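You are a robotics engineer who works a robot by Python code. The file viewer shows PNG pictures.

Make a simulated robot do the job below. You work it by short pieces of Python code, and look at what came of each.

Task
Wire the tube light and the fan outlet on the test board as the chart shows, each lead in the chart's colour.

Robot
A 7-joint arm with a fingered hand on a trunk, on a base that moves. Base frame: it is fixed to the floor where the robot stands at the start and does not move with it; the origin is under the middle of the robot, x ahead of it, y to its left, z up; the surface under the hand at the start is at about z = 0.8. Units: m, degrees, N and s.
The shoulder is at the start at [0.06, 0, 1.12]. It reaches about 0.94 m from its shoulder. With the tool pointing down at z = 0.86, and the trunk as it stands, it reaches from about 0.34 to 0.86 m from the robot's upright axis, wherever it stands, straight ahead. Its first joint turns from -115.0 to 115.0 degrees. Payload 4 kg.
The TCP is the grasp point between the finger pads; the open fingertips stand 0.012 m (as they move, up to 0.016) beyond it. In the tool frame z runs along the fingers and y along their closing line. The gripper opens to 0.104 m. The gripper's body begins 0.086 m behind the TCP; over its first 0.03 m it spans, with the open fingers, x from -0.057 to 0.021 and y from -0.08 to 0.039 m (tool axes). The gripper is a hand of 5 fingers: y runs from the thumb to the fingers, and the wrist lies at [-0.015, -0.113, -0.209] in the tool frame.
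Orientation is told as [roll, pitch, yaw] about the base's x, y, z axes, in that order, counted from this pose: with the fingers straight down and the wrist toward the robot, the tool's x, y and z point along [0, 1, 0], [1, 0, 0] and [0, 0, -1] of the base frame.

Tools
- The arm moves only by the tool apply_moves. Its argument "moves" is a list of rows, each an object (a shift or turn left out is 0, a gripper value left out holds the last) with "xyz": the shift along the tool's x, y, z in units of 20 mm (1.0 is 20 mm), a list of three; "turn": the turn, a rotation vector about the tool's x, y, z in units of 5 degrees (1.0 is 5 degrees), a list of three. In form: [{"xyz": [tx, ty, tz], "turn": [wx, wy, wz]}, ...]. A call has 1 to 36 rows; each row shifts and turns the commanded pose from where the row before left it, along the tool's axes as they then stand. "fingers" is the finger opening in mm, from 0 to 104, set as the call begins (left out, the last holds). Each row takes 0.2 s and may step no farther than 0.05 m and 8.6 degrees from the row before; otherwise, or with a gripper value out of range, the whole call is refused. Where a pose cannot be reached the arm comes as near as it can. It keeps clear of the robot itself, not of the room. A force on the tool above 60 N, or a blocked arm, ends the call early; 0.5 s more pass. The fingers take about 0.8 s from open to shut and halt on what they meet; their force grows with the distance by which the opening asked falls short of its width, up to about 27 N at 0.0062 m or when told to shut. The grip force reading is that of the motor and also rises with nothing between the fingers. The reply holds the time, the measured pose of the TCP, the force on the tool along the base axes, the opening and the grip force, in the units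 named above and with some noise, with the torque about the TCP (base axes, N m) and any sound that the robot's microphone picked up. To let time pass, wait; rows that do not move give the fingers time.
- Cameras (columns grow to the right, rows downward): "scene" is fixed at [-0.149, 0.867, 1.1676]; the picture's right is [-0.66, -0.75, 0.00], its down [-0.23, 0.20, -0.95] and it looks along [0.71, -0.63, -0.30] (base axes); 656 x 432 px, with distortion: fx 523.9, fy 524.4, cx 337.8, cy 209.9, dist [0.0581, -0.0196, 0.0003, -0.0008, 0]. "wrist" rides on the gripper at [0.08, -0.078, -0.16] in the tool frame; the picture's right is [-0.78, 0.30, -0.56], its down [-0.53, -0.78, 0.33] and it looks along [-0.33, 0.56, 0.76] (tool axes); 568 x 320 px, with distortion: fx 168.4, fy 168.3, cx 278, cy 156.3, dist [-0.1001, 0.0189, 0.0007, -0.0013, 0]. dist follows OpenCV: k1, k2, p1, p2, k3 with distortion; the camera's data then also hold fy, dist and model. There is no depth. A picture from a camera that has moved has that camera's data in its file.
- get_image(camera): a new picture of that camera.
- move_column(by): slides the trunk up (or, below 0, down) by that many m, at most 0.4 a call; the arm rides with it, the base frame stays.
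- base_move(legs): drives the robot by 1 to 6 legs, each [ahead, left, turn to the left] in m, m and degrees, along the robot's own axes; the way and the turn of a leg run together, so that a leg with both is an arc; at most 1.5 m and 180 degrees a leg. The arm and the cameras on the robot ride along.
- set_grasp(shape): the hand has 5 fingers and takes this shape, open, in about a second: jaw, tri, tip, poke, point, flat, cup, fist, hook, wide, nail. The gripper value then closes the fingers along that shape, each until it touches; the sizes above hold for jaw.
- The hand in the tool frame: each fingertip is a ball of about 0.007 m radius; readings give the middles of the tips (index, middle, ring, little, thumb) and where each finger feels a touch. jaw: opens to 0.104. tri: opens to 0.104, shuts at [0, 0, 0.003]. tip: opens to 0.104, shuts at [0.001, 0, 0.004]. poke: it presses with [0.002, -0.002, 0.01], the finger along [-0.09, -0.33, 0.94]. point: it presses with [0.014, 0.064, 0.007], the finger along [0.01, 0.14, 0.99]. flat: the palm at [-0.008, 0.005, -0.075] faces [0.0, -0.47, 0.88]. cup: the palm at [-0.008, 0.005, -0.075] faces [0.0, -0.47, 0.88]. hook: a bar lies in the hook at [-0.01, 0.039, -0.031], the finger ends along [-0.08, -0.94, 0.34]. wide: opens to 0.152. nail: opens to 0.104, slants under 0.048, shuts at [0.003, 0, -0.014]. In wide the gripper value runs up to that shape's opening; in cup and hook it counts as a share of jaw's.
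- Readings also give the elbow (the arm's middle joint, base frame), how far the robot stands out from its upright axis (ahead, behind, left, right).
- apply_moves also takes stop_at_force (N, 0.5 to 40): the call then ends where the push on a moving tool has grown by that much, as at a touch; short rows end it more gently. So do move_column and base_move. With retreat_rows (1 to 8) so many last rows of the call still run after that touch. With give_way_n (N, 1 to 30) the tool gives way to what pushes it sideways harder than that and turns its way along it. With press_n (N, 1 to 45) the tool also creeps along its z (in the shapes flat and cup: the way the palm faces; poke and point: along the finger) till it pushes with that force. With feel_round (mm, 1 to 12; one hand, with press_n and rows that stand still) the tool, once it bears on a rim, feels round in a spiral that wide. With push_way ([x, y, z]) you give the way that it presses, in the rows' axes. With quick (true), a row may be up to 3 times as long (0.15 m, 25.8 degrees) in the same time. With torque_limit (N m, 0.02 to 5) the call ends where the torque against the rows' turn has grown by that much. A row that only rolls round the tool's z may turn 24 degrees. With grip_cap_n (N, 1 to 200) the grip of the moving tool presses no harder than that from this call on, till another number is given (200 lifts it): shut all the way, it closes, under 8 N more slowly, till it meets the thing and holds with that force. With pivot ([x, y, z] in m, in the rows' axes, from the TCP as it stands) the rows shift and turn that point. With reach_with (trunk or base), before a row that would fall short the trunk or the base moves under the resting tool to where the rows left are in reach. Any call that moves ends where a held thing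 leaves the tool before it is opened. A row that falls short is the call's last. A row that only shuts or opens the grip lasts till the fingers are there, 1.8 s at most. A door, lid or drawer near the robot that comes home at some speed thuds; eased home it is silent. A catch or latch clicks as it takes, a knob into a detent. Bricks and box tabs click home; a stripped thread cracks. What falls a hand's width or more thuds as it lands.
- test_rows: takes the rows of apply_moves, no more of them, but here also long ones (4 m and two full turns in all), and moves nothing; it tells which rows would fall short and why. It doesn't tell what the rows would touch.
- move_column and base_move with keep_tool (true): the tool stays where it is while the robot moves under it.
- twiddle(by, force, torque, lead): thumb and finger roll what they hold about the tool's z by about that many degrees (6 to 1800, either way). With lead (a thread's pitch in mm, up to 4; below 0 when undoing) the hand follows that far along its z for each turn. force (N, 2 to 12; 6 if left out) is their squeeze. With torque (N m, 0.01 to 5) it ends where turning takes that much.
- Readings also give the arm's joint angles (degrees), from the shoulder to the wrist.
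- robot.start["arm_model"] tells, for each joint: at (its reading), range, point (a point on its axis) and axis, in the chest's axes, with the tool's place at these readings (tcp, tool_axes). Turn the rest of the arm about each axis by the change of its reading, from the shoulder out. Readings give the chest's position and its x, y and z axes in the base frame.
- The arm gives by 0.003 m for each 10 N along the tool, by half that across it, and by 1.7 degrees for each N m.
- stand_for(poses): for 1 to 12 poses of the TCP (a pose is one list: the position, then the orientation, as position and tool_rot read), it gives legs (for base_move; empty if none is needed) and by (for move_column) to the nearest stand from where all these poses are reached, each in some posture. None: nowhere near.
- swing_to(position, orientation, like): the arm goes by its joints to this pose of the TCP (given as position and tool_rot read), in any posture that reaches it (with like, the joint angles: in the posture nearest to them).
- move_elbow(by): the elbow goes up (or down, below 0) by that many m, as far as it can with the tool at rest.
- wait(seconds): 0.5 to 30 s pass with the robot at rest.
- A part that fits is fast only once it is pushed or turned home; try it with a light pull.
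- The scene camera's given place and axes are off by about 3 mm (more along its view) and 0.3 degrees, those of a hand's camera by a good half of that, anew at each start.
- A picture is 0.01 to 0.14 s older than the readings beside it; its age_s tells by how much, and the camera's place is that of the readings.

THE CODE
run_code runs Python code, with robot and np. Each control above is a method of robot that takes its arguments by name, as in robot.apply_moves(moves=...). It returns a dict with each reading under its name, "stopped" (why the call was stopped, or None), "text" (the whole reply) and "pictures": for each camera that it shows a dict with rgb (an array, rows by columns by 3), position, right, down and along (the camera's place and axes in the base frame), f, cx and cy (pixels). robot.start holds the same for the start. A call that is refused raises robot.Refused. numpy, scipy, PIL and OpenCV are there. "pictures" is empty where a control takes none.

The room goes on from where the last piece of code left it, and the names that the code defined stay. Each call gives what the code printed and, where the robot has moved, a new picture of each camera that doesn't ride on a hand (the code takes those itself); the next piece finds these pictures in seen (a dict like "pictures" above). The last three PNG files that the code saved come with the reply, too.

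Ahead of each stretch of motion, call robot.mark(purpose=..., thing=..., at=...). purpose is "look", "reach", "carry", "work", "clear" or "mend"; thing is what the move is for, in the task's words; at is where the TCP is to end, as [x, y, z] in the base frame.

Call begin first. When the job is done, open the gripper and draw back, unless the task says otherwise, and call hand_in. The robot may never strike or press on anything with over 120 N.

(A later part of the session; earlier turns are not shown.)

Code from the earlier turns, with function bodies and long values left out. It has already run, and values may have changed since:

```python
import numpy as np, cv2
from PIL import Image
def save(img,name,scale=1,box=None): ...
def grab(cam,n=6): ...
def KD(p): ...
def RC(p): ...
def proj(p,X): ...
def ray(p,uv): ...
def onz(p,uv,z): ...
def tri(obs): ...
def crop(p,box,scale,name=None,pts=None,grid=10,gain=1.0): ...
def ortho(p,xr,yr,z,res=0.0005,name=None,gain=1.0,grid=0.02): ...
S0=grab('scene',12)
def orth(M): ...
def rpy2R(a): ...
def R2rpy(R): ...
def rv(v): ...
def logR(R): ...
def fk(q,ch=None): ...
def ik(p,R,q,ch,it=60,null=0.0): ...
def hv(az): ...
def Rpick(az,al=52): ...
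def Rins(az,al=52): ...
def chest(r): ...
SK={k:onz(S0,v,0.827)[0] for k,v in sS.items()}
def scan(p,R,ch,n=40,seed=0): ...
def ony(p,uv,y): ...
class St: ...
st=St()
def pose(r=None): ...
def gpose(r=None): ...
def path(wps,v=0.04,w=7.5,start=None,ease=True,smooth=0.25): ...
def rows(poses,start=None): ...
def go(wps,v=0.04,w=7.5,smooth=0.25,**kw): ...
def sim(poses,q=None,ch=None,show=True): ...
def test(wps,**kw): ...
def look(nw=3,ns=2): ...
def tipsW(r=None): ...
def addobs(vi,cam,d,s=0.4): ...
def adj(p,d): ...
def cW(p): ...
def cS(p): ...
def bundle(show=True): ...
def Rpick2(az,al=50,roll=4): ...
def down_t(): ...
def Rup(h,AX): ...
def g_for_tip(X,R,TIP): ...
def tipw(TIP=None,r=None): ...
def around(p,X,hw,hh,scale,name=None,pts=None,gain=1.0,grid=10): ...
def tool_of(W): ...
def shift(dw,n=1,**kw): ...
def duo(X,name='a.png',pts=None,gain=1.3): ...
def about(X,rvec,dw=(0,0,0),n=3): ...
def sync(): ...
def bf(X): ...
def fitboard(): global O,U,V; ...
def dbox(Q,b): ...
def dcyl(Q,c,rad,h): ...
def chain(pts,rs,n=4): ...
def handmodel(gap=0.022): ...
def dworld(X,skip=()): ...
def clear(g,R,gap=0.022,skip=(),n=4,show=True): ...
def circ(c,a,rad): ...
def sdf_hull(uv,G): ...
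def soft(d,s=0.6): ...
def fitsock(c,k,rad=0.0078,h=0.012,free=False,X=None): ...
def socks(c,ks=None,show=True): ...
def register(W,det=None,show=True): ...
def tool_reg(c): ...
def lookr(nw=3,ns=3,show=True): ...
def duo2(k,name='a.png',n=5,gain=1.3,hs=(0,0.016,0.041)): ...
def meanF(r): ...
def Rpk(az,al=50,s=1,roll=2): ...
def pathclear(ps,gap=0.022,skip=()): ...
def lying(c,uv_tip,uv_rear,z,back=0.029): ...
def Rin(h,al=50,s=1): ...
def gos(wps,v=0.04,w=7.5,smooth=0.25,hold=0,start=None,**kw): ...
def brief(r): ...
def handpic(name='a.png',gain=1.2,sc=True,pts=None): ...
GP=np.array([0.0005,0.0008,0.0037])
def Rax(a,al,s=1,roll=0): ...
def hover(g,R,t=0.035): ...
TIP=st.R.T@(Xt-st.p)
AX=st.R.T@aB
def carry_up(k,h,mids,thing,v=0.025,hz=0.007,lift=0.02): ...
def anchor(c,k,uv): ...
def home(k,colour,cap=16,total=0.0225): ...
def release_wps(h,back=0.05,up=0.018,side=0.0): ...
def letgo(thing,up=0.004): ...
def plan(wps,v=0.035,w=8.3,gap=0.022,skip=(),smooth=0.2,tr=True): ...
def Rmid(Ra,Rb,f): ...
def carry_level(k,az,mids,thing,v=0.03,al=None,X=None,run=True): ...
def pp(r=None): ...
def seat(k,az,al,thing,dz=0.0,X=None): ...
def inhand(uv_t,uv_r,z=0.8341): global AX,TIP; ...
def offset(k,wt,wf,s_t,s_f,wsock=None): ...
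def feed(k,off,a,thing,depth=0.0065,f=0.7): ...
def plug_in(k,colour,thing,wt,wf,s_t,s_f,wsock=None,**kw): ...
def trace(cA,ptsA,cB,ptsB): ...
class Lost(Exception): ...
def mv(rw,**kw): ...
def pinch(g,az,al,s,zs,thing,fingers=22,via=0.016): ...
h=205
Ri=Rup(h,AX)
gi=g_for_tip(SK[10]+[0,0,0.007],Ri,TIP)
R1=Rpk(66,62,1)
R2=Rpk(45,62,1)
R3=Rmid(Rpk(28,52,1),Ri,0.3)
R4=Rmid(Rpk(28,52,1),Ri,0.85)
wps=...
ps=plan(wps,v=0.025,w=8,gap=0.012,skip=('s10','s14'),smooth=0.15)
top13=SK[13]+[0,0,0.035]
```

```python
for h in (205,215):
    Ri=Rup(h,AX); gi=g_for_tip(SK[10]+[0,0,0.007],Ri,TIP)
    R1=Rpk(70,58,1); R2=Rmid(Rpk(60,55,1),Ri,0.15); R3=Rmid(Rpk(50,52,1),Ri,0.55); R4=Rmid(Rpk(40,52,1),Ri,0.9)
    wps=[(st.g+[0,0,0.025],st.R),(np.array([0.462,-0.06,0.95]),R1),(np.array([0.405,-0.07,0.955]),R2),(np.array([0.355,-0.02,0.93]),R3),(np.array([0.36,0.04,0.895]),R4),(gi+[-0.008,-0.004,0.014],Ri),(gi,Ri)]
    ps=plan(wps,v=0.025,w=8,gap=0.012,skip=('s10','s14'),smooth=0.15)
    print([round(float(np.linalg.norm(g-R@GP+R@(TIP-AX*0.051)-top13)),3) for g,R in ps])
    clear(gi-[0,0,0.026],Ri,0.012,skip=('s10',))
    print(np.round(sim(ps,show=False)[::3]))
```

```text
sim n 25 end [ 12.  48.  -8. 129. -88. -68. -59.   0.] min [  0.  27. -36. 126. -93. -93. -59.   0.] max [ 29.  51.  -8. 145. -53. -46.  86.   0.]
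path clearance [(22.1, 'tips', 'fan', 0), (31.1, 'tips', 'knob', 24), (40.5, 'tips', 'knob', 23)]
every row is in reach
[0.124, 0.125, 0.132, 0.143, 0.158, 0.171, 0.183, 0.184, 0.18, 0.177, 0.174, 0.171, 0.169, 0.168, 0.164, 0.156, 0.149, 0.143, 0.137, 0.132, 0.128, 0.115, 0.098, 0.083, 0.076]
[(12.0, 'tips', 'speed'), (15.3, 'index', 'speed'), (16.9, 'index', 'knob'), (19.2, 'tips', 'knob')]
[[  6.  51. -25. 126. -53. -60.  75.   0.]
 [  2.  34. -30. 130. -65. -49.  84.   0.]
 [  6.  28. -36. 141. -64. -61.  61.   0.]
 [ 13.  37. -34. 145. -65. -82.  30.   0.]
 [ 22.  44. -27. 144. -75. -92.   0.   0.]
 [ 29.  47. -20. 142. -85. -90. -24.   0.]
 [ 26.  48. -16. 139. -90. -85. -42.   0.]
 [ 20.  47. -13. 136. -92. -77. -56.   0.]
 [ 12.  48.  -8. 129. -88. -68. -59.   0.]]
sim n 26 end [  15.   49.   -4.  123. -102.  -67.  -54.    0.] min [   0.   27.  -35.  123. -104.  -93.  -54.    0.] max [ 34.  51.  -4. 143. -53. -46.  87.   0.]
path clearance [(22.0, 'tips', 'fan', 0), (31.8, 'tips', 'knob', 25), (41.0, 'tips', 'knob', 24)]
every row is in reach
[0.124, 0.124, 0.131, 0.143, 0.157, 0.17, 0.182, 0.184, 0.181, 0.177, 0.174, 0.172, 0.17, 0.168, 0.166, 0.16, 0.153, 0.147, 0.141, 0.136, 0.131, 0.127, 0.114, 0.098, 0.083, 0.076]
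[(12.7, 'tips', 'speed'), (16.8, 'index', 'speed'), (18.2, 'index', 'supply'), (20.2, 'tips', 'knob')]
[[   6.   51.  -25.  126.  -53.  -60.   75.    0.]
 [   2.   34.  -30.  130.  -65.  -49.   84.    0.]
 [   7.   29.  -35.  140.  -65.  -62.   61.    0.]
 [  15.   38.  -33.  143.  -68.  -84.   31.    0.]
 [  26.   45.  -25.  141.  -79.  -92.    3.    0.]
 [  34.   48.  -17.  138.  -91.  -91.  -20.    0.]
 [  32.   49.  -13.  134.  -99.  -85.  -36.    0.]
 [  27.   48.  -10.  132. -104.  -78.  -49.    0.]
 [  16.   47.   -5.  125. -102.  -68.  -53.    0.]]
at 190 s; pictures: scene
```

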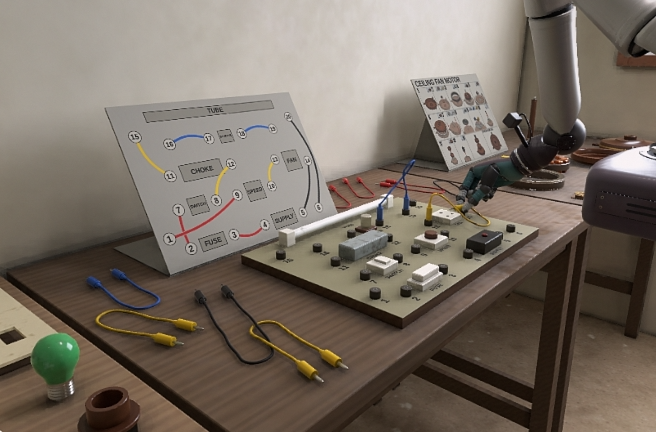

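```python
robot.mark(purpose='carry',thing='second plug of the yellow lead to socket 10',at=[float(x) for x in gi])
ps=path(wps,v=0.025,w=8,start=(st.g,st.R),smooth=0.15)
n1=14
r=mv(rows(ps[:n1],start=(st.g,st.R))); st.rest=ps[n1:]; st.g,st.R=ps[n1-1]
lookr(3,3)
crop(st.c,(0,0,568,320),2.2,'b.png',grid=50,gain=1.15)
crop(st.s,(360,100,600,280),5,'c.png',grid=20,gain=1.3)
```

```text
t 193.6 G [ 0.3617 -0.027   0.9316] F [0.  0.3 0.4] grip 6.7 d 22.1 touch IT q [22, 49, -30, 140, -81, -99, -5]   
reg n 9 rot [-0.06  0.03 -0.07] mm [-0.   0.2 -0.3] med res 0.1
view 65 G(reg) [ 0.3604 -0.0271  0.9312] [ -4.  -39.2  40.7] reading-reg [1.3 0.1 0.5]
at 194 s; pictures: scene, b.png, c.png
```

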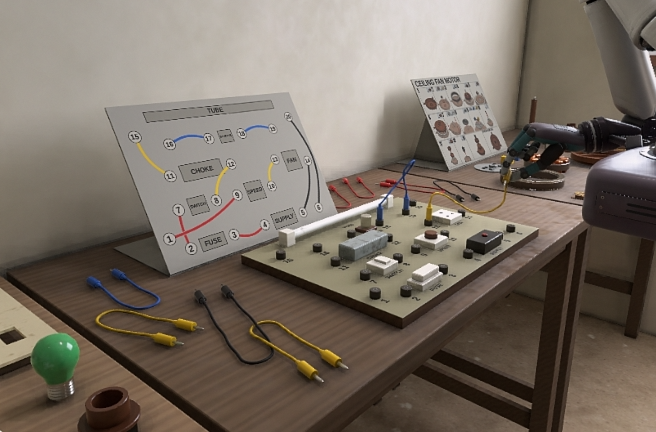

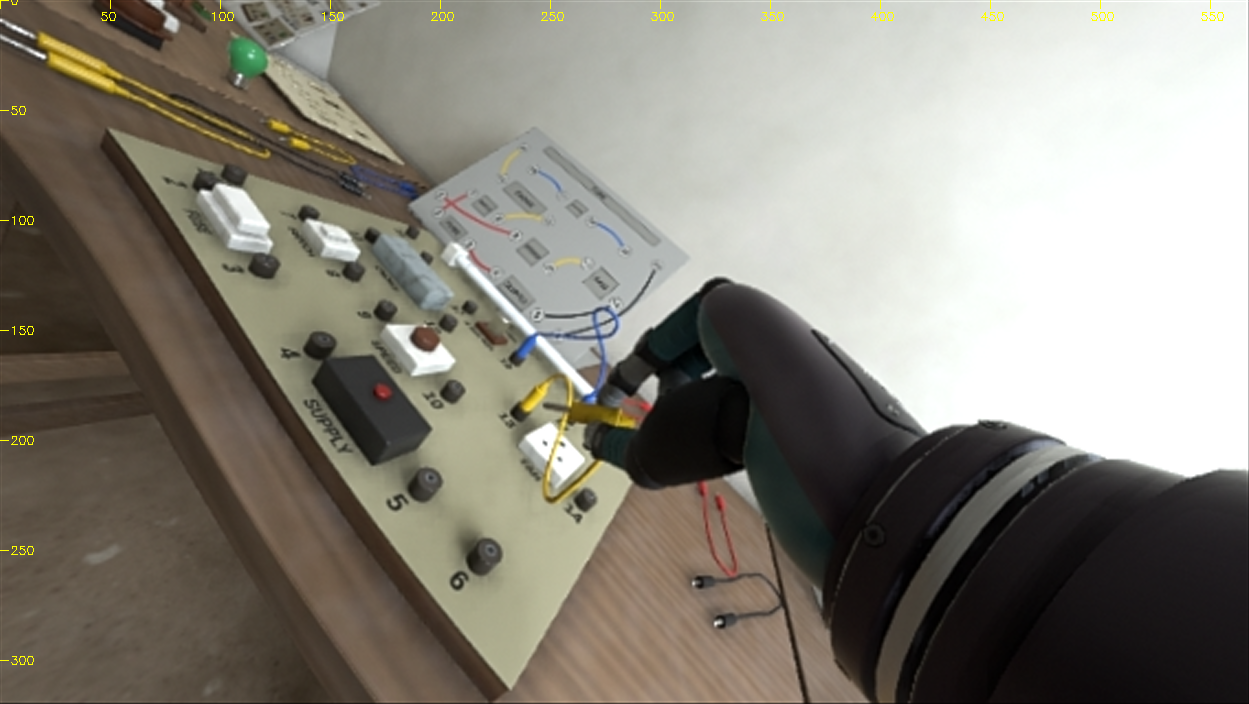

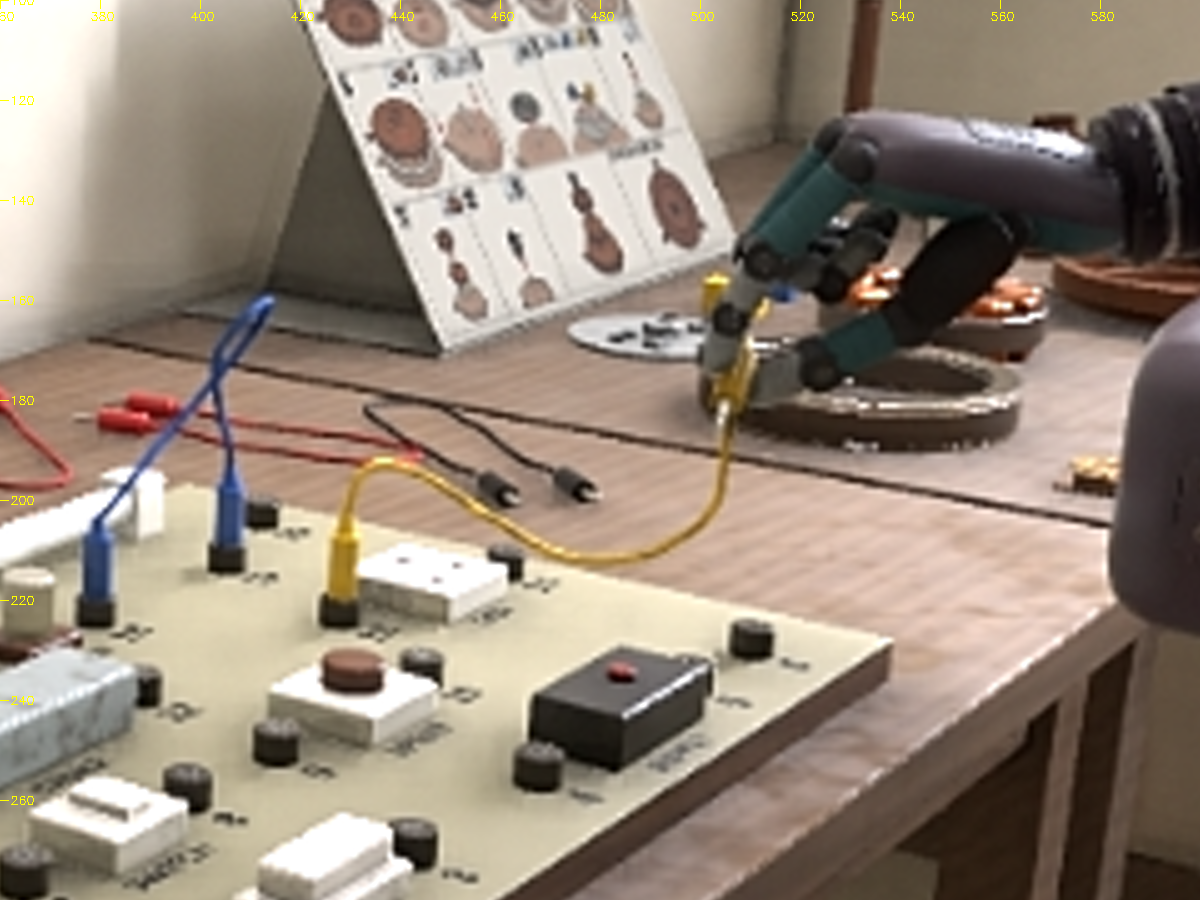

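```python
ps=st.rest
r=mv(rows(ps,start=(st.g,st.R))); st.g,st.R=ps[-1]
duo2(10,hs=(0,0.007,0.023,0.048))
crop(st.c,(120,80,400,280),4,'b.png',grid=20,gain=1.15)
crop(st.s,(360,140,560,280),5,'c.png',grid=20,gain=1.3)
```

```text
t 196.5 G [0.4143 0.0885 0.869 ] F [-1.6 -1.1  0.1] grip 6.3 d 20.0 touch IT q [2, 50, -18, 124, -95, -78, -55]   
reg n 4 rot [-0.02  0.09  0.05] mm [-0.6 -1.  -1. ] med res 0.18
view 66 G(reg) [0.4136 0.0879 0.8675] [-52.   -3.6 124.9] reading-reg [0.7 0.6 1.5]
at 197 s; pictures: scene, a.png, b.png, c.png
```

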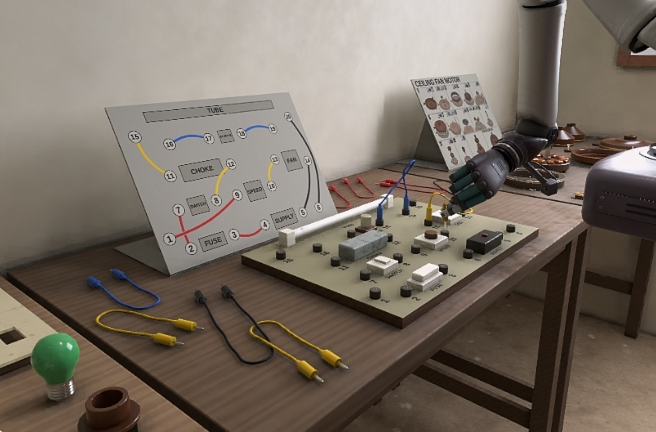

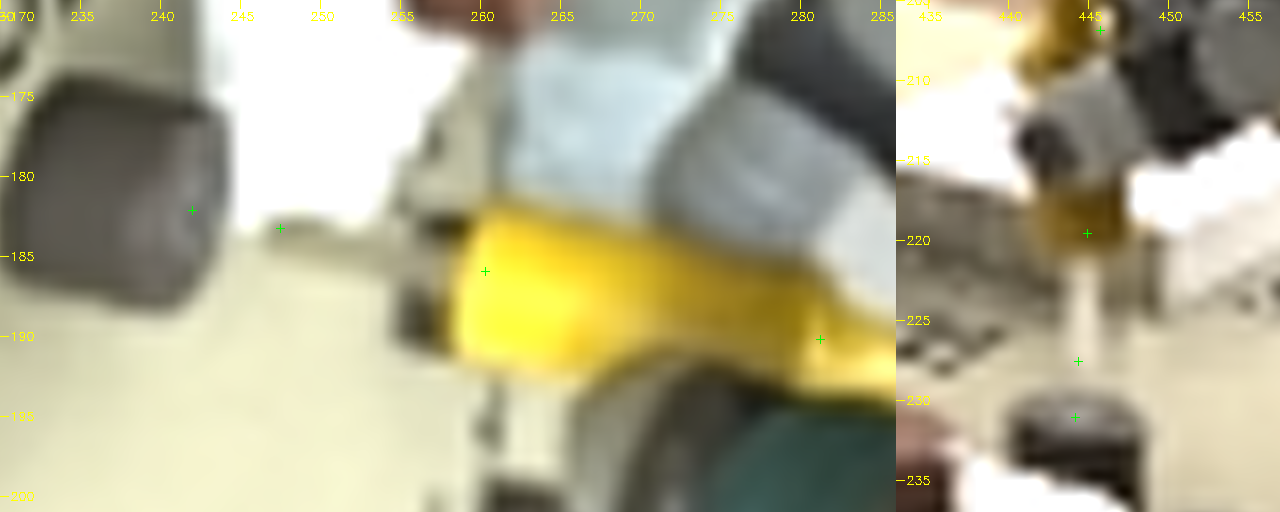

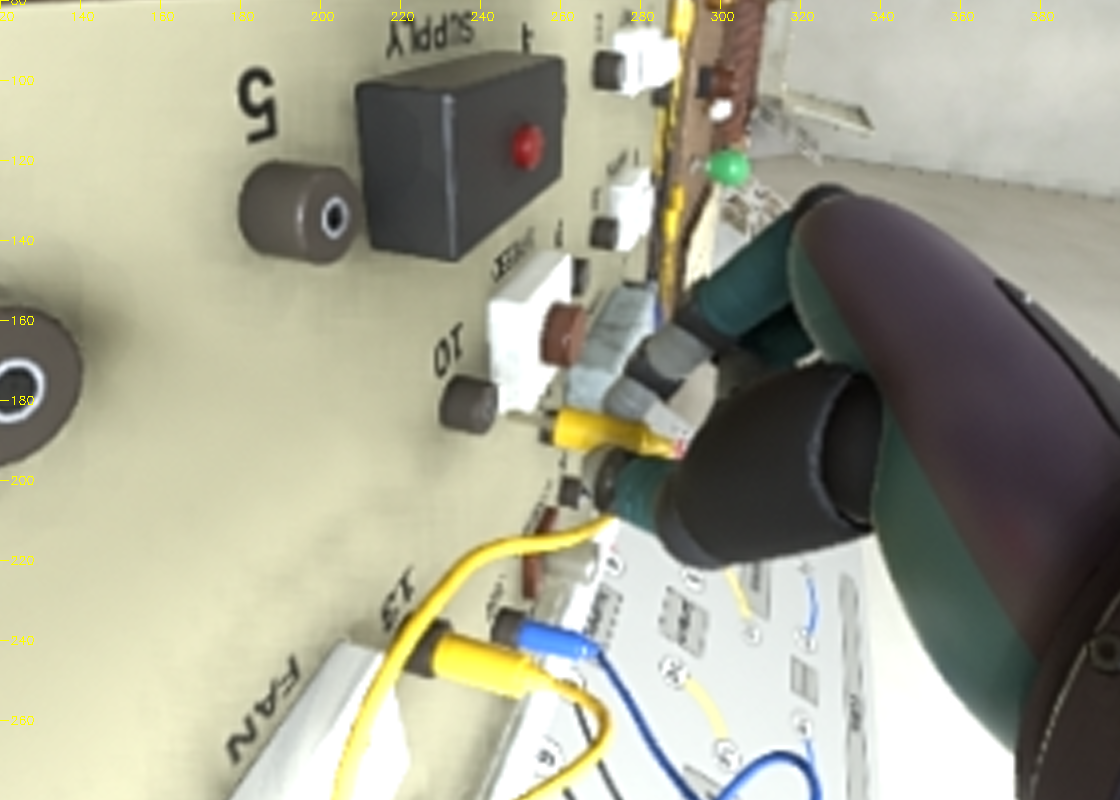

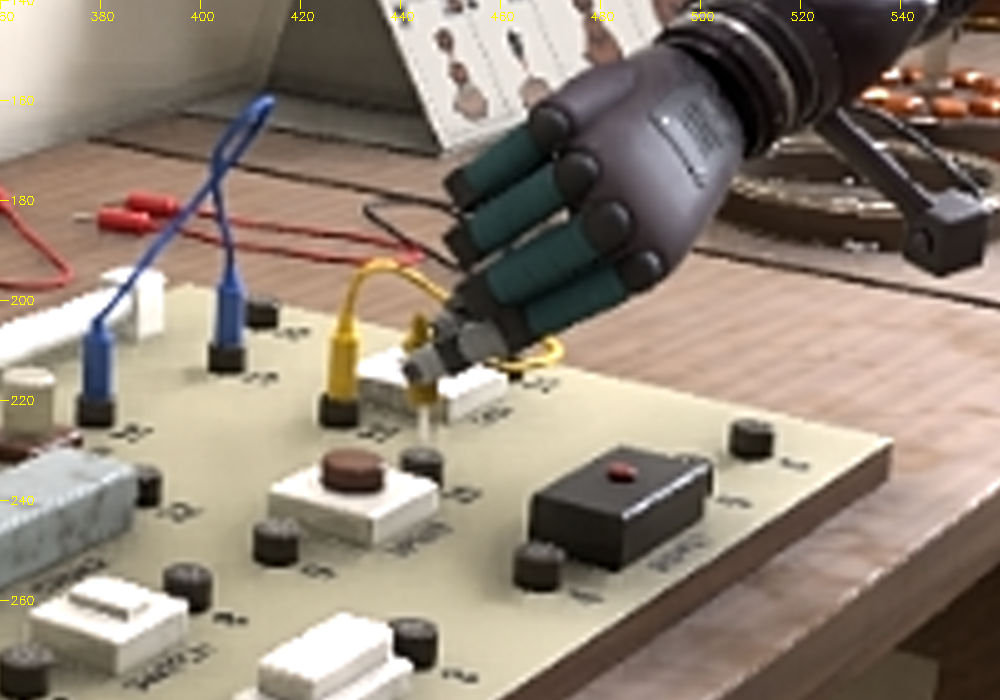

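```python
plug_in(10,'yellow','second plug of the yellow lead',(246.8,183.8),(259.6,187.1),(444.5,228.0),(444.4,220.2),wsock=(241.8,182.1))
print(st.plugged)
```

```text
tip mm [ 0.3 -0.6  6.3] [array([-0.27, -0.21]), array([-0.08, -0.2 ])] lean [3.9 1.9] len 15.7
t 198.2 G [0.4119 0.0854 0.8568] F [-0.5  0.7  3.5] grip 5.9 d 20.0 touch IT q [4, 54, -17, 123, -94, -79, -62]   
t 199.9 G [0.4103 0.086  0.8458] F [-1.  -1.1 15.4] grip 16.0 d 18.7 touch IT q [5, 56, -17, 122, -93, -79, -63]   
reg n 2 rot [ 0.   -0.07 -0.  ] mm [-0.4 -0.   0. ] med res 0.06
view 67 G(reg) [0.4106 0.0865 0.8453] [-55.3  -3.  125.1] reading-reg [-0.3 -0.6  0.6]
{19: 'blue', 18: 'blue', 13: 'yellow'}
at 200 s; pictures: scene, a.png
```

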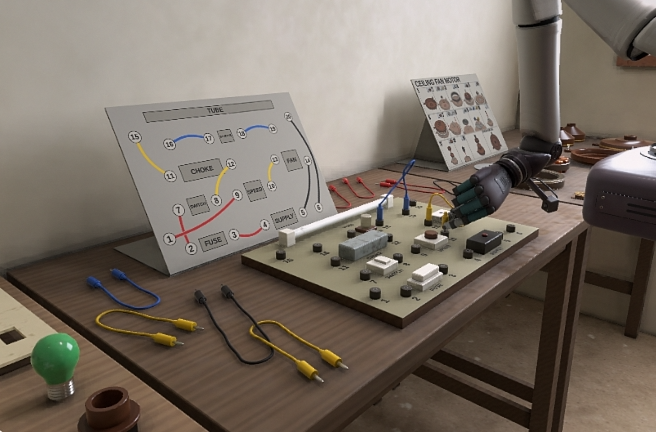

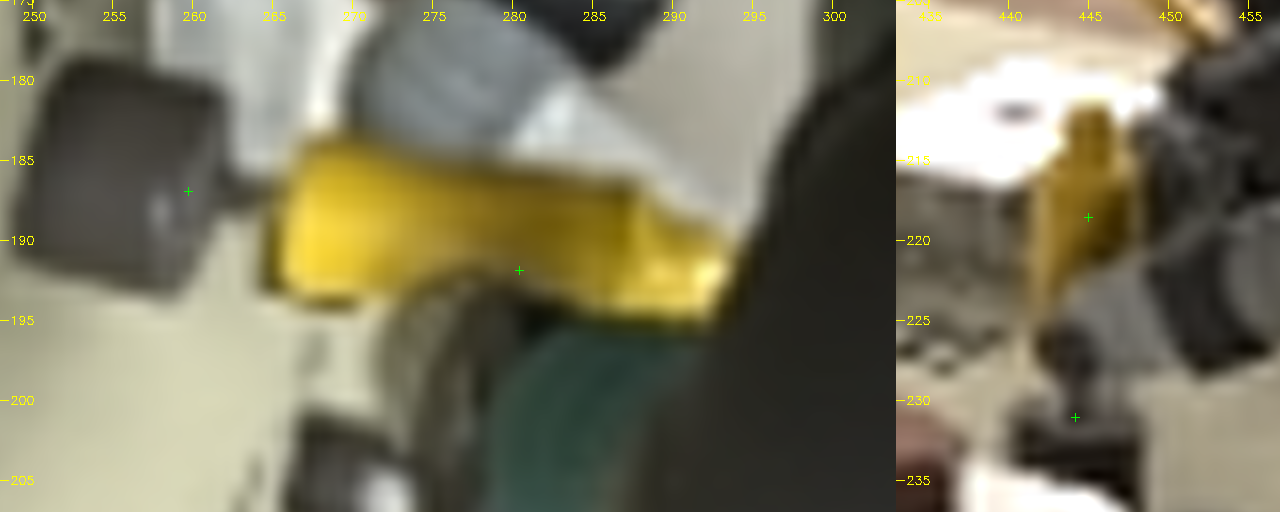

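```python
for l in st.log[-3:]: print(l['text'][:900]); print('--')
off,a=offset(10,(259.8,187.2),(286.6,191.0),(444.3,230.8),(444.9,215.3),wsock=(259.8,187.0))
handpic('b.png')
```

```text
t: 196.5
position: [0.4127, 0.0862, 0.8716]
tool_rot: [-51.9, -3.5, 124.8]
wrist_force: [-1.6, -1.1, 0.1]
wrist_torque: [0.0, 0.0, 0.02]
finger_gap: 0.0039
grasp_force: 6.3
shape: tip
fingertips: [[0.0015, 0.0094, 0.0047], [-0.008, -0.0022, -0.0578], [-0.0257, -0.0049, -0.0663], [-0.0361, -0.0048, -0.0697], [-0.0001, -0.0106, 0.0027]]
touch: [[0.0012, 0.0062, 0.0035], -, -, -, [0.0009, -0.0071, 0.0041]]
joint angles: [2.3, 50.5, -18.4, 123.6, -95.4, -77.7, -55.4]
elbow: [0.328, -0.009, 1.3424]
joints allow a turn about the tool's z of: [110.0, -100.0]
trunk travel left (down, up): [-0.7, 0.29]
robot x, y, heading: [0.0026, 0.0011, -0.2]
stands out: [0.434, 0.276, 0.276, 0.276]
chest position: [0.0013, -0.0004, 1.1204]
chest axes: [[1.0, 0.0, -0.0014], [0.0, 1.0, -0.0005], [0.0014, 0.0005, 1.0]]
--
t: 198.2
position: [0.4102, 0.0831, 0.8593]
tool_rot: [-54.9, -2.9, 125.2]
wrist_force: [0.3, 1.5, 4.6]
mean force: [-0.49, 0.66, 3.49]
wrist_torque: [0.04, 0.0, 0.02]
finger_gap: 0.0039
grasp_force: 5.9
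shape: tip
fingertips: [[0.0015, 0.0094, 0.0047], [-0.008, -0.0022, -0.0578], [-0.0257, -0.0049, -0.0663], [-0.0361, -0.0048, -0.0697], [-0.0001, -0.0106, 0.0027]]
touch: [[0.0009, 0.0066, 0.0044], -, -, -, [0.0001, -0.0066, 0.0033]]
joint angles: [4.3, 54.0, -17.3, 123.3, -94.0, -78.9, -61.6]
elbow: [0.343, -0.0212, 1.3249]
joints allow a turn about the tool's z of: [120.0, -150.0]
trunk travel left (down, up): [-0.7, 0.29]
robot x, y, heading: [0.0026, 0.0011, -0.2]
stands out: [0.431, 0.276, 0.276, 0.276]
chest position: [0.0011, -0.0004, 1.1204]
chest axes: [[1.0, 0.0001, -0.0012], [-0.0001, 1.0, -0.0005], [0.0012, 0.0005, 1.0]]
--
t: 199.9
position: [0.4086, 0.0836, 0.8483]
tool_rot: [-55.3, -3.2, 125.0]
wrist_force: [-1.3, -1.1, 16.6]
mean force: [-1.0, -1.11, 15.44]
wrist_torque: [0.11, 0.08, -0.04]
finger_gap: 0.0045
grasp_force: 16.0
shape: tip
fingertips: [[0.0028, 0.0094, 0.004], [-0.0077, -0.0024, -0.0584], [-0.0249, -0.0044, -0.0655], [-0.0361, -0.0048, -0.0697], [-0.0071, -0.0093, 0.002]]
touch: [[0.0019, 0.0064, 0.0045], -, -, -, [-0.0058, -0.0035, 0.0028]]
joint angles: [4.8, 56.4, -16.6, 122.4, -93.1, -78.9, -63.1]
elbow: [0.3472, -0.022, 1.3164]
joints allow a turn about the tool's z of: [130.0, -150.0]
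trunk travel left (down, up): [-0.7, 0.29]
robot x, y, heading: [0.0026, 0.0011, -0.2]
stands out: [0.431, 0.276, 0.276, 0.276]
chest position: [0.0, 0.0006, 1.1203]
chest axes: [[1.0, -0.0001, -0.0005], [0.0001, 1.0, -0.0001], [0.0005, 0.0001, 1.0]]
--
tip mm [ 0.  -0.5  0.2] [array([0.07, 0.06]), array([0.02, 0.06])] lean [-2.5  5.7] len 31.9
at 200 s; pictures: b.png
```

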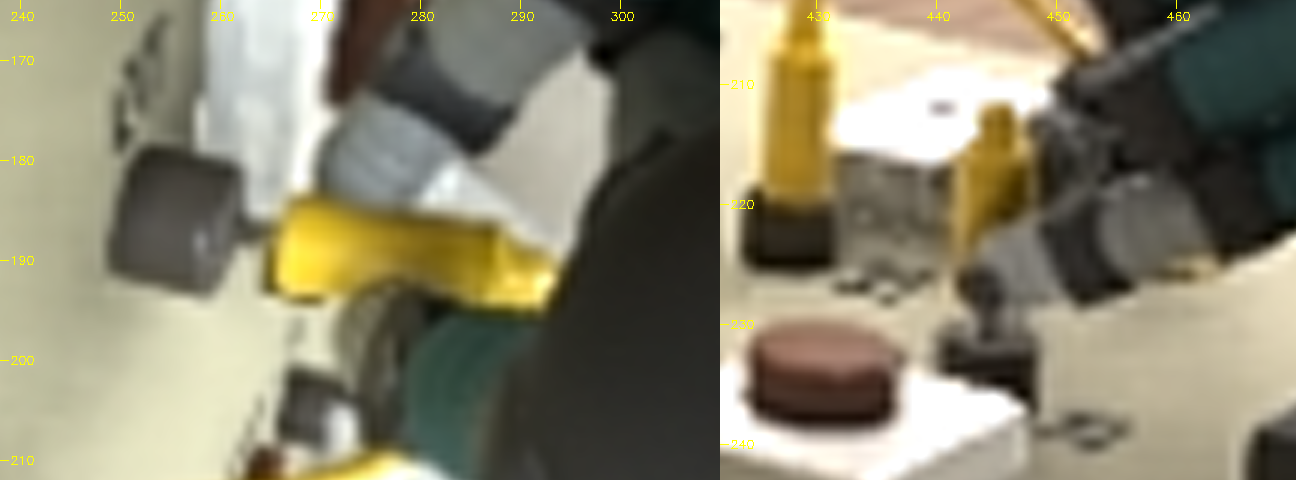

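```python
robot.mark(purpose='work',thing='second plug of the yellow lead into socket 10',at=[float(SK[10][0]),float(SK[10][1]),0.842])
r=mv(shift(hv(300)*0.0025+[0,0,-0.001],2)+[{'xyz':[0,0,0]}]*2)
print(r['text'][:700])
duo2(10,hs=(0,0.025),gain=1.1)
```

```text
t 200.8 G [0.4103 0.0853 0.8454] F [-3.3 -0.4 15.8] grip 16.1 d 18.2 touch IT q [5, 57, -17, 122, -94, -79, -63]   
t: 200.8
position: [0.4086, 0.0829, 0.8479]
tool_rot: [-55.2, -3.3, 125.2]
wrist_force: [-3.4, -0.9, 15.5]
mean force: [-3.31, -0.4, 15.8]
wrist_torque: [0.13, 0.07, 0.02]
finger_gap: 0.0039
grasp_force: 16.1
shape: tip
fingertips: [[0.0028, 0.0094, 0.004], [-0.0077, -0.0024, -0.0584], [-0.0249, -0.0044, -0.0655], [-0.0361, -0.0048, -0.0697], [-0.0083, -0.0088, 0.0022]]
touch: [[0.0024, 0.0071, 0.0064], -, -, -, [-0.0064, -0.0038, 0.0022]]
joint angles: [5.0, 56.7, -16.7, 122.1, -93.5, -79.1, -63.0]
elbow: [0.3494, -0.0262, 1.3131]
joints allow a turn about the tool's z of: [140.0, -150.0]
trunk travel left (down, up): [-0.7, 0.29]
robot x, y, heading: [0.0026, 0.0011, -0.2]
stands out: [0.4
reg n 3 rot [-0.    0.05  0.07] mm [-0.2 -0.3  0.1] med res 0.17
view 68 G(reg) [0.4102 0.0852 0.8435] [-55.2  -3.3 125.2] reading-reg [0.1 0.1 1.9]
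at 201 s; pictures: scene, a.png
```

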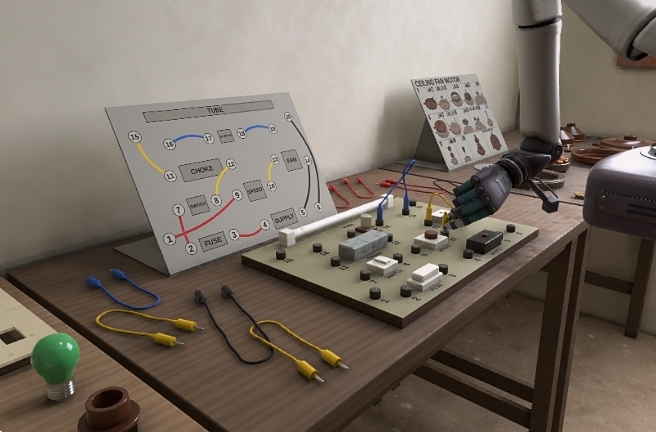

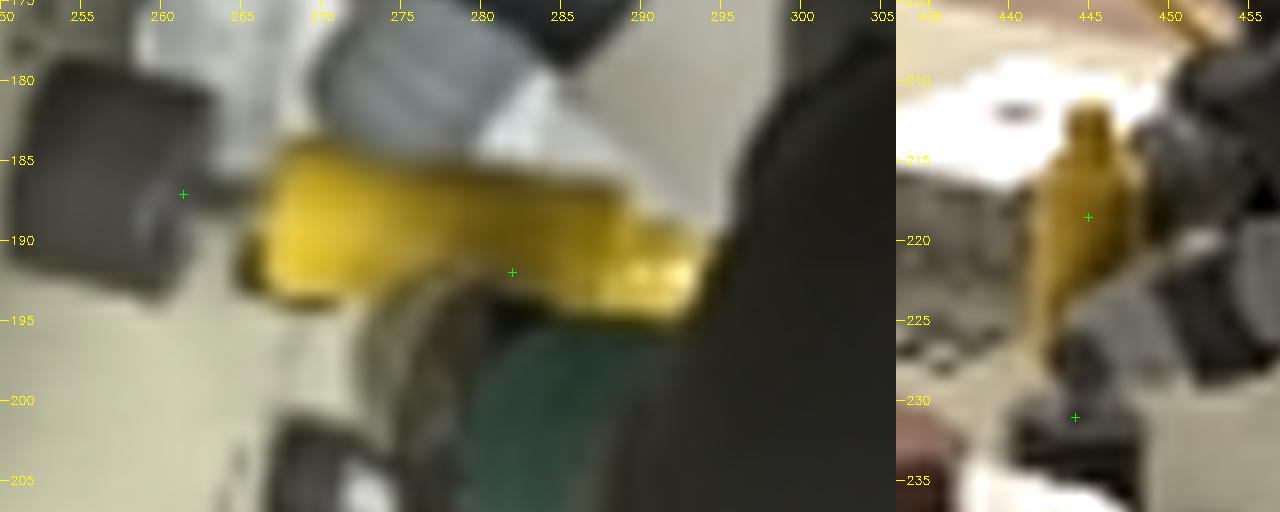

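```python
print(SK[10])
tgt=SK[10]+[0,0,0.0265]
robot.mark(purpose='mend',thing='second plug of the yellow lead, new hold higher up',at=[float(x) for x in tgt])
Rn=Rup(215,AX)
# commanded pose is below the measured one while loaded: rows start from the measured pose?
r=mv(shift([0,0,0.005],1)+shift([0.001,0.001,0.004],1),fingers=20)
duo2(10,hs=(0,0.025),gain=1.1)
```

```text
[0.414  0.0868 0.8281]
t 201.8 G [0.4138 0.0857 0.8479] F [-0.4  0.2  0.1] grip 0.1 d 37.2  q [5, 56, -17, 122, -94, -78, -62]   
reg n 2 rot [0.04 0.03 0.03] mm [ 0.3 -0.3 -0.2] med res 0.13
view 69 G(reg) [0.414  0.0856 0.8473] [-54.8  -2.8 125. ] reading-reg [-0.1  0.1  0.6]
at 202 s; pictures: scene, a.png
```

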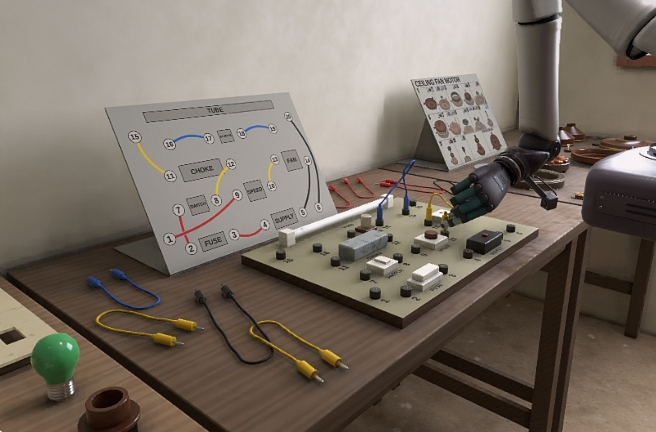

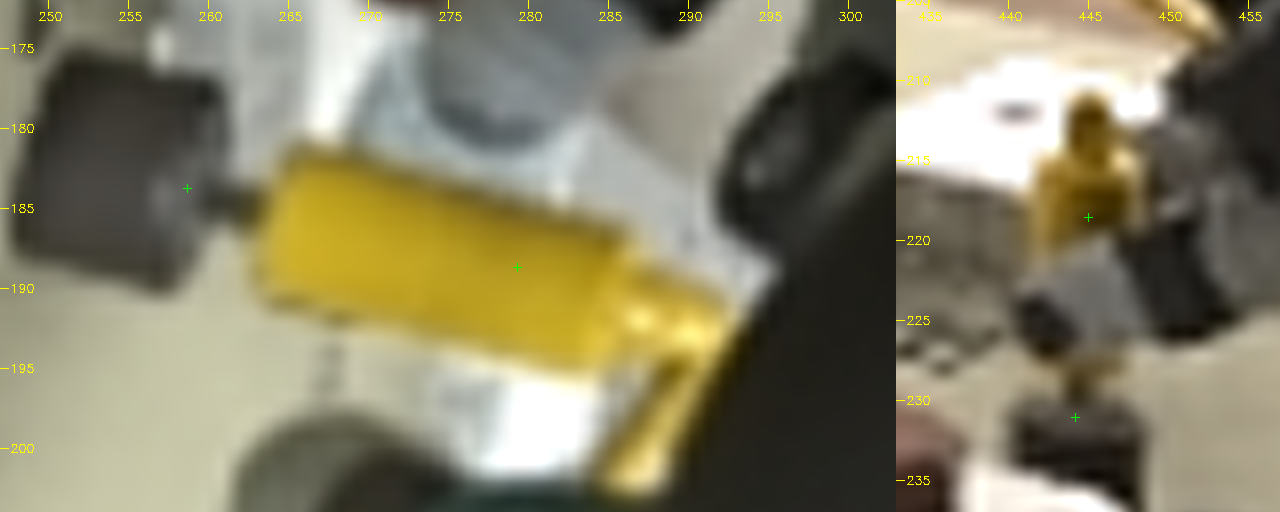

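```python
Rn=rv(hv(215)*np.radians(-5))@Rup(215,AX)
print('thumb lower by mm',1000*0.022*Rn[2,1])
if Rn[2,1]<Rup(215,AX)[2,1]: Rn=rv(hv(215)*np.radians(5))@Rup(215,AX)
print('now',1000*0.022*Rn[2,1], 'before',1000*0.022*st.R[2,1])
clear(SK[10]+[0,0,0.016],Rn,0.012,skip=('s10',))
```

```text
thumb lower by mm 3.1770881796008745
now 3.1770881796008745 before 1.0561271518699273
[(14.7, 'tips', 'speed'), (20.1, 'tips', 'knob'), (20.2, 'index', 'speed'), (21.7, 'index', 'knob')]
at 202 s; pictures: none, as the robot has not moved
```

```python
Rn=rv(hv(215)*np.radians(-3.5))@Rup(215,AX)
gos([(SK[10]+[0,0,0.0262],Rn)],v=0.005,w=4,grip_cap_n=16)
r=mv([{'xyz':[0,0,0]}]*2,fingers=0,grip_cap_n=16)
print(r['fingertips'][0],r['fingertips'][4],r['touch'])
robot.mark(purpose='work',thing='second plug of the yellow lead into socket 10',at=[float(SK[10][0]),float(SK[10][1]),0.846])
r=mv(shift([0,0,-0.013],6)+[{'xyz':[0,0,0]}]*2)
print(r['text'][:600]); print('snap' in r['text'])
duo2(10,hs=(0,0.025),gain=1.1)
```

```text
t 203.0 G [0.4134 0.086  0.8563] F [-0.2  0.6  0.9] grip 0.0 d 37.0  q [4, 54, -17, 121, -97, -80, -54]   
t 204.9 G [0.4133 0.0862 0.8562] F [-0.3  0.2  0.2] grip 16.1 d 19.1 touch IT q [4, 54, -17, 121, -97, -80, -54]   
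[0.0008, 0.0096, 0.0045] [-0.0003, -0.0095, 0.0032] [[0.001, 0.0058, 0.0036], None, None, None, [0.0002, -0.0061, 0.0024]]
t 206.6 G [0.413  0.0874 0.8456] F [-2.2 -0.4 12.5] grip 15.9 d 19.7 touch IT q [4, 56, -17, 120, -96, -80, -56] heard: snap  
t: 206.6
position: [0.4115, 0.085, 0.8482]
tool_rot: [-51.9, -7.2, 125.2]
wrist_force: [-3.1, -0.9, 12.9]
mean force: [-2.22, -0.43, 12.54]
wrist_torque: [0.09, 0.0, -0.02]
finger_gap: 0.0042
grasp_force: 15.9
shape: tip
fingertips: [[0.0008, 0.0096, 0.0045], [-0.0086, -0.0027, -0.0589], [-0.0256, -0.0036, -0.0668], [-0.0357, -0.0052, -0.071], [-0.0031, -0.0101, 0.0013]]
touch: [[0.0, 0.0058, 0.0037], -, -, -, [-0.0029, -0.0049, 0.0027]]
joint angles: [4.5, 56.5, -16.9, 119.8, -96.1, -80.0, -55.5]
elbow: [0.3543, -0.0233, 1.3163]
joints allow a turn about the tool's z of: [130.0, -150.0]
trunk
True
reg n 3 rot [0.   0.23 0.07] mm [ 0.6 -0.9 -0. ] med res 0.22
view 70 G(reg) [0.4127 0.0861 0.8451] [-52.1  -7.3 125.2] reading-reg [0.3 1.3 0.5]
at 207 s; pictures: scene, a.png
```

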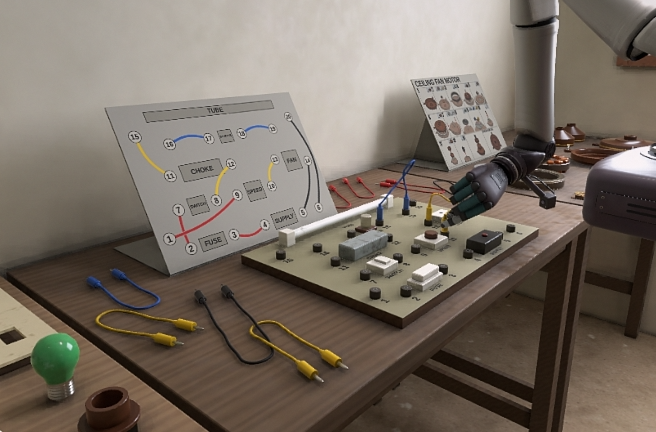

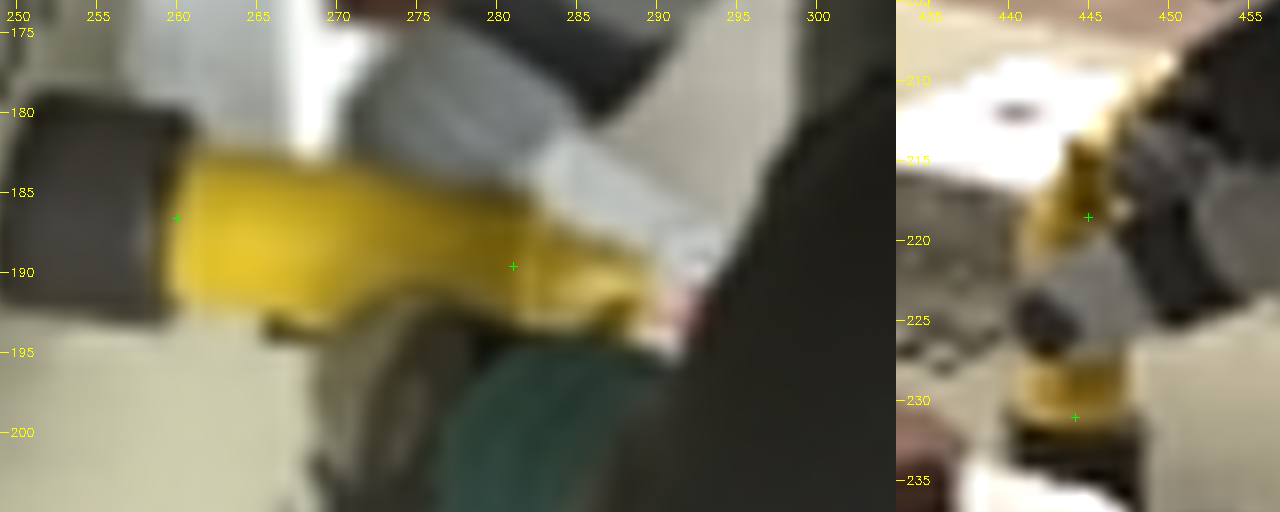

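```python
st.plugged[10]='yellow'
def home(k,colour,cap=16,total=0.0215):
    mv([{'xyz':[0,0,0]}],fingers=0,grip_cap_n=cap)
    r=mv(shift([0,0,-(total-st.depth)],6)+[{'xyz':[0,0,0]}]*2); st.depth=total
    if 'snap' in r['text']: st.plugged[k]=colour
    return r
v64=st.views[64]['c']; v65=st.views[65]['c']
a=ortho(v64,(0.48,0.92),(-0.40,0.06),0.806,res=0.0006,gain=1.1,grid=0.04)
b=ortho(v65,(0.48,0.92),(-0.40,0.06),0.806,res=0.0006,gain=1.1,grid=0.04)
Image.fromarray(np.hstack([a,b])).save('a.png')
crop(st.c,(0,0,568,320),2.2,'b.png',grid=50,gain=1.15)
crop(S0,(330,140,560,280),5,'c.png',grid=20,gain=1.3)
```

```text
at 207 s; pictures: a.png, b.png, c.png
```

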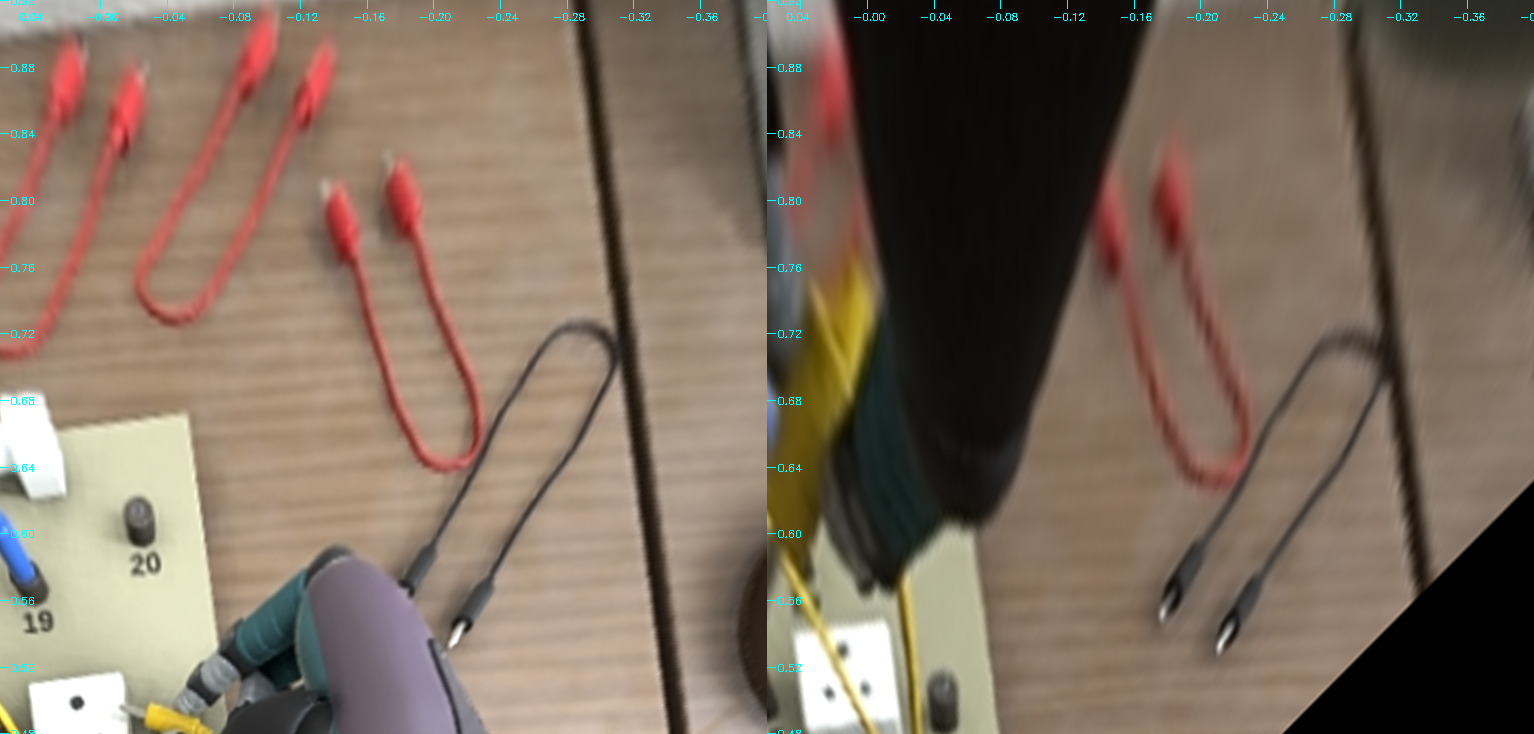

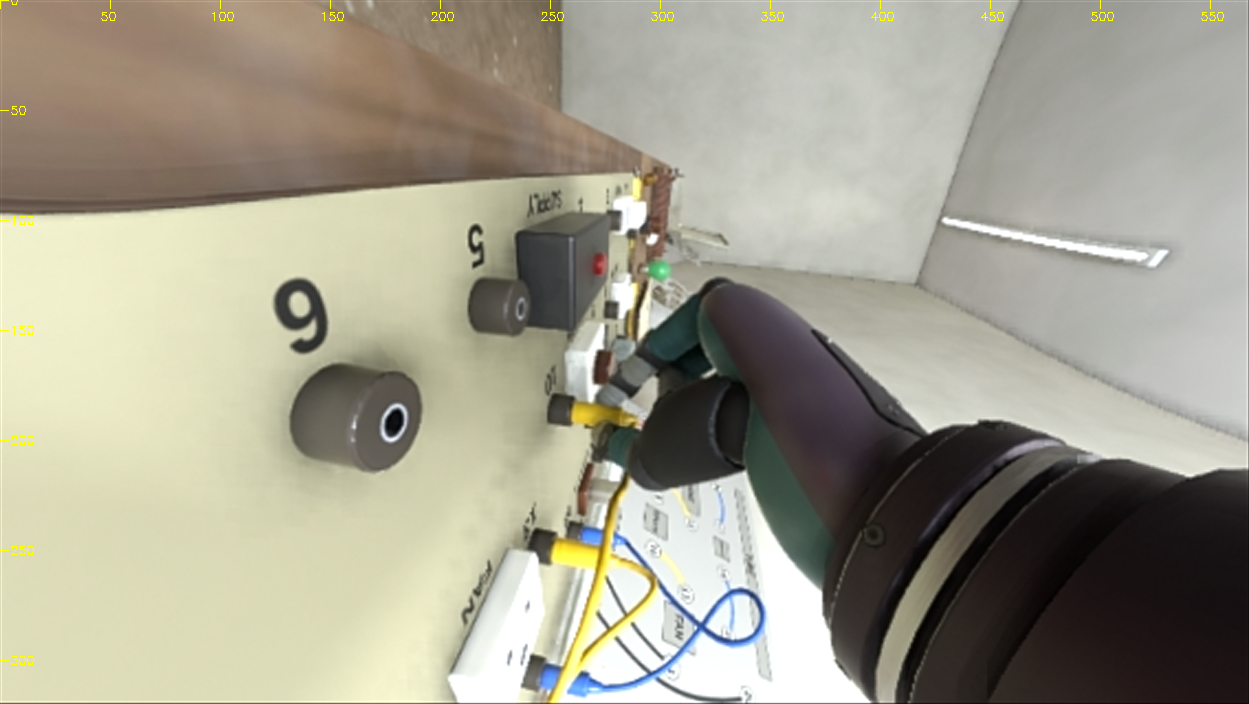

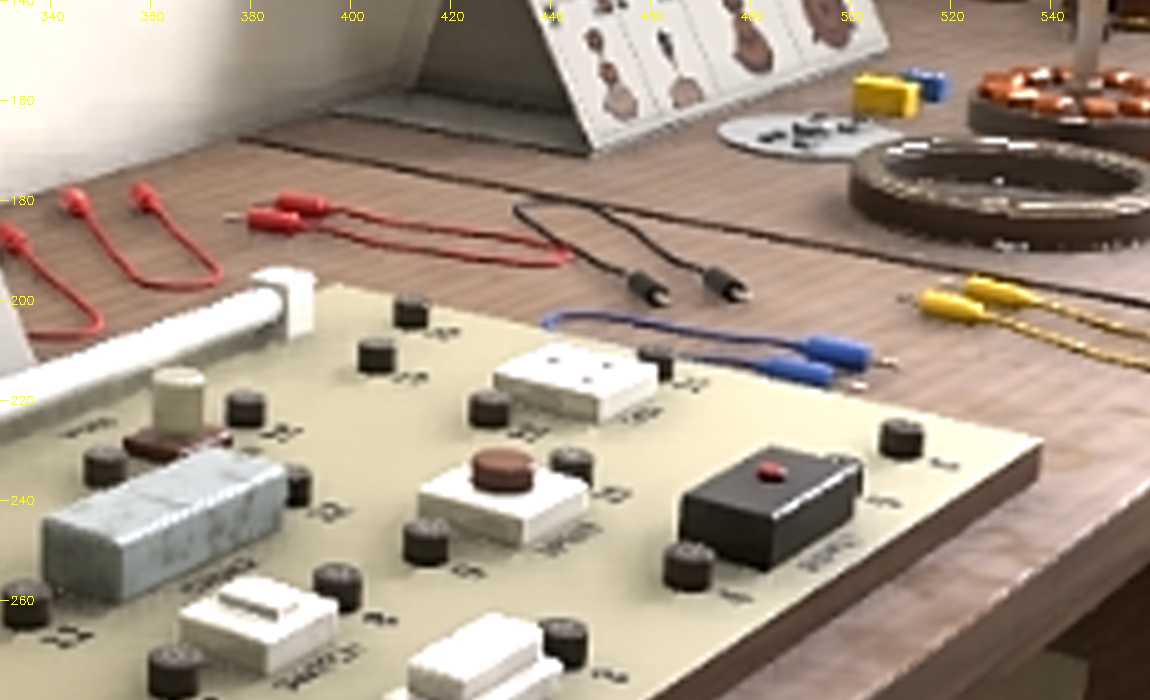

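```python
gB=np.array([0.578,-0.192,0.8083]); RB=Rpk(150,78,1); gh=hover(gB,RB)
g0=st.g.copy(); R0=st.R.copy()
wps=[(g0+hv(215)*0.02+[0,0,0.010],R0),(g0+hv(222)*0.05+[0,0,0.03],R0),(np.array([0.385,-0.03,0.94]),Rmid(R0,Rpk(80,60,1),0.55)),(np.array([0.46,-0.14,0.94]),Rpk(90,62,1)),(np.array([0.54,-0.19,0.885]),Rpk(135,74,1)),(gh,RB)]
ps=plan(wps,v=0.035,w=8.3,skip=('s10','p10'))
print(gh)
for az in (120,135,150):
    print(az); clear(SK[20]+[0,0,0.0075],Rpk(az,78,1),0.012,skip=('s20',)); clear(SK[20]+[0,0,0.006],Rpk(az,52,1),0.012,skip=('s20',))
for h in (250,270,290,310):
    print(h); clear(SK[14]+[0,0,0.016],Rin(h,52,1),0.022,skip=('s14',))
```

```text
sim n 26 end [  19.   69.  -27.   61. -119.  -80.   65.    0.] min [   6.   34.  -29.   61. -119.  -85.  -57.    0.] max [ 24.  69. -18. 134. -89. -59.  85.   0.]
path clearance [(23.8, 'index', 'supply', 0), (29.6, 'tips', 'supply', 1), (39.9, 'tips', 'supply', 2)]
every row is in reach
[ 0.5663 -0.1973  0.8409]
120
[(19.8, 'index', 'tube'), (24.1, 'index', 'board'), (26.0, 'tips', 'tube'), (29.7, 'thumb', 'board')]
[(20.8, 'index', 'board'), (20.9, 'curl', 'board'), (24.4, 'thumb', 'board'), (24.6, 'index', 'tube')]
135
[(14.8, 'index', 'tube'), (22.1, 'curl', 'tube'), (24.1, 'index', 'board'), (24.4, 'tips', 'tube')]
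[(19.2, 'index', 'tube'), (20.8, 'index', 'board'), (20.9, 'curl', 'board'), (24.3, 'tips', 'tube')]
150
[(12.5, 'index', 'tube'), (15.2, 'curl', 'tube'), (23.7, 'tips', 'tube'), (24.1, 'index', 'board')]
[(13.1, 'index', 'tube'), (14.2, 'curl', 'tube'), (20.8, 'index', 'board'), (20.9, 'curl', 'board')]
250
[(15.1, 'tips', 'fan'), (26.6, 'index', 'fan'), (27.3, 'index', 'board'), (31.1, 'thumb', 'board')]
270
[(19.6, 'tips', 'fan'), (27.3, 'index', 'board'), (31.1, 'thumb', 'board'), (33.5, 'index', 'fan')]
290
[(18.5, 'tips', 'fan'), (27.3, 'index', 'board'), (31.1, 'thumb', 'board'), (33.5, 'thumb', 'fan')]
310
[(14.0, 'tips', 'fan'), (25.6, 'thumb', 'fan'), (27.3, 'index', 'board'), (31.1, 'thumb', 'board')]
at 207 s; pictures: scene
```

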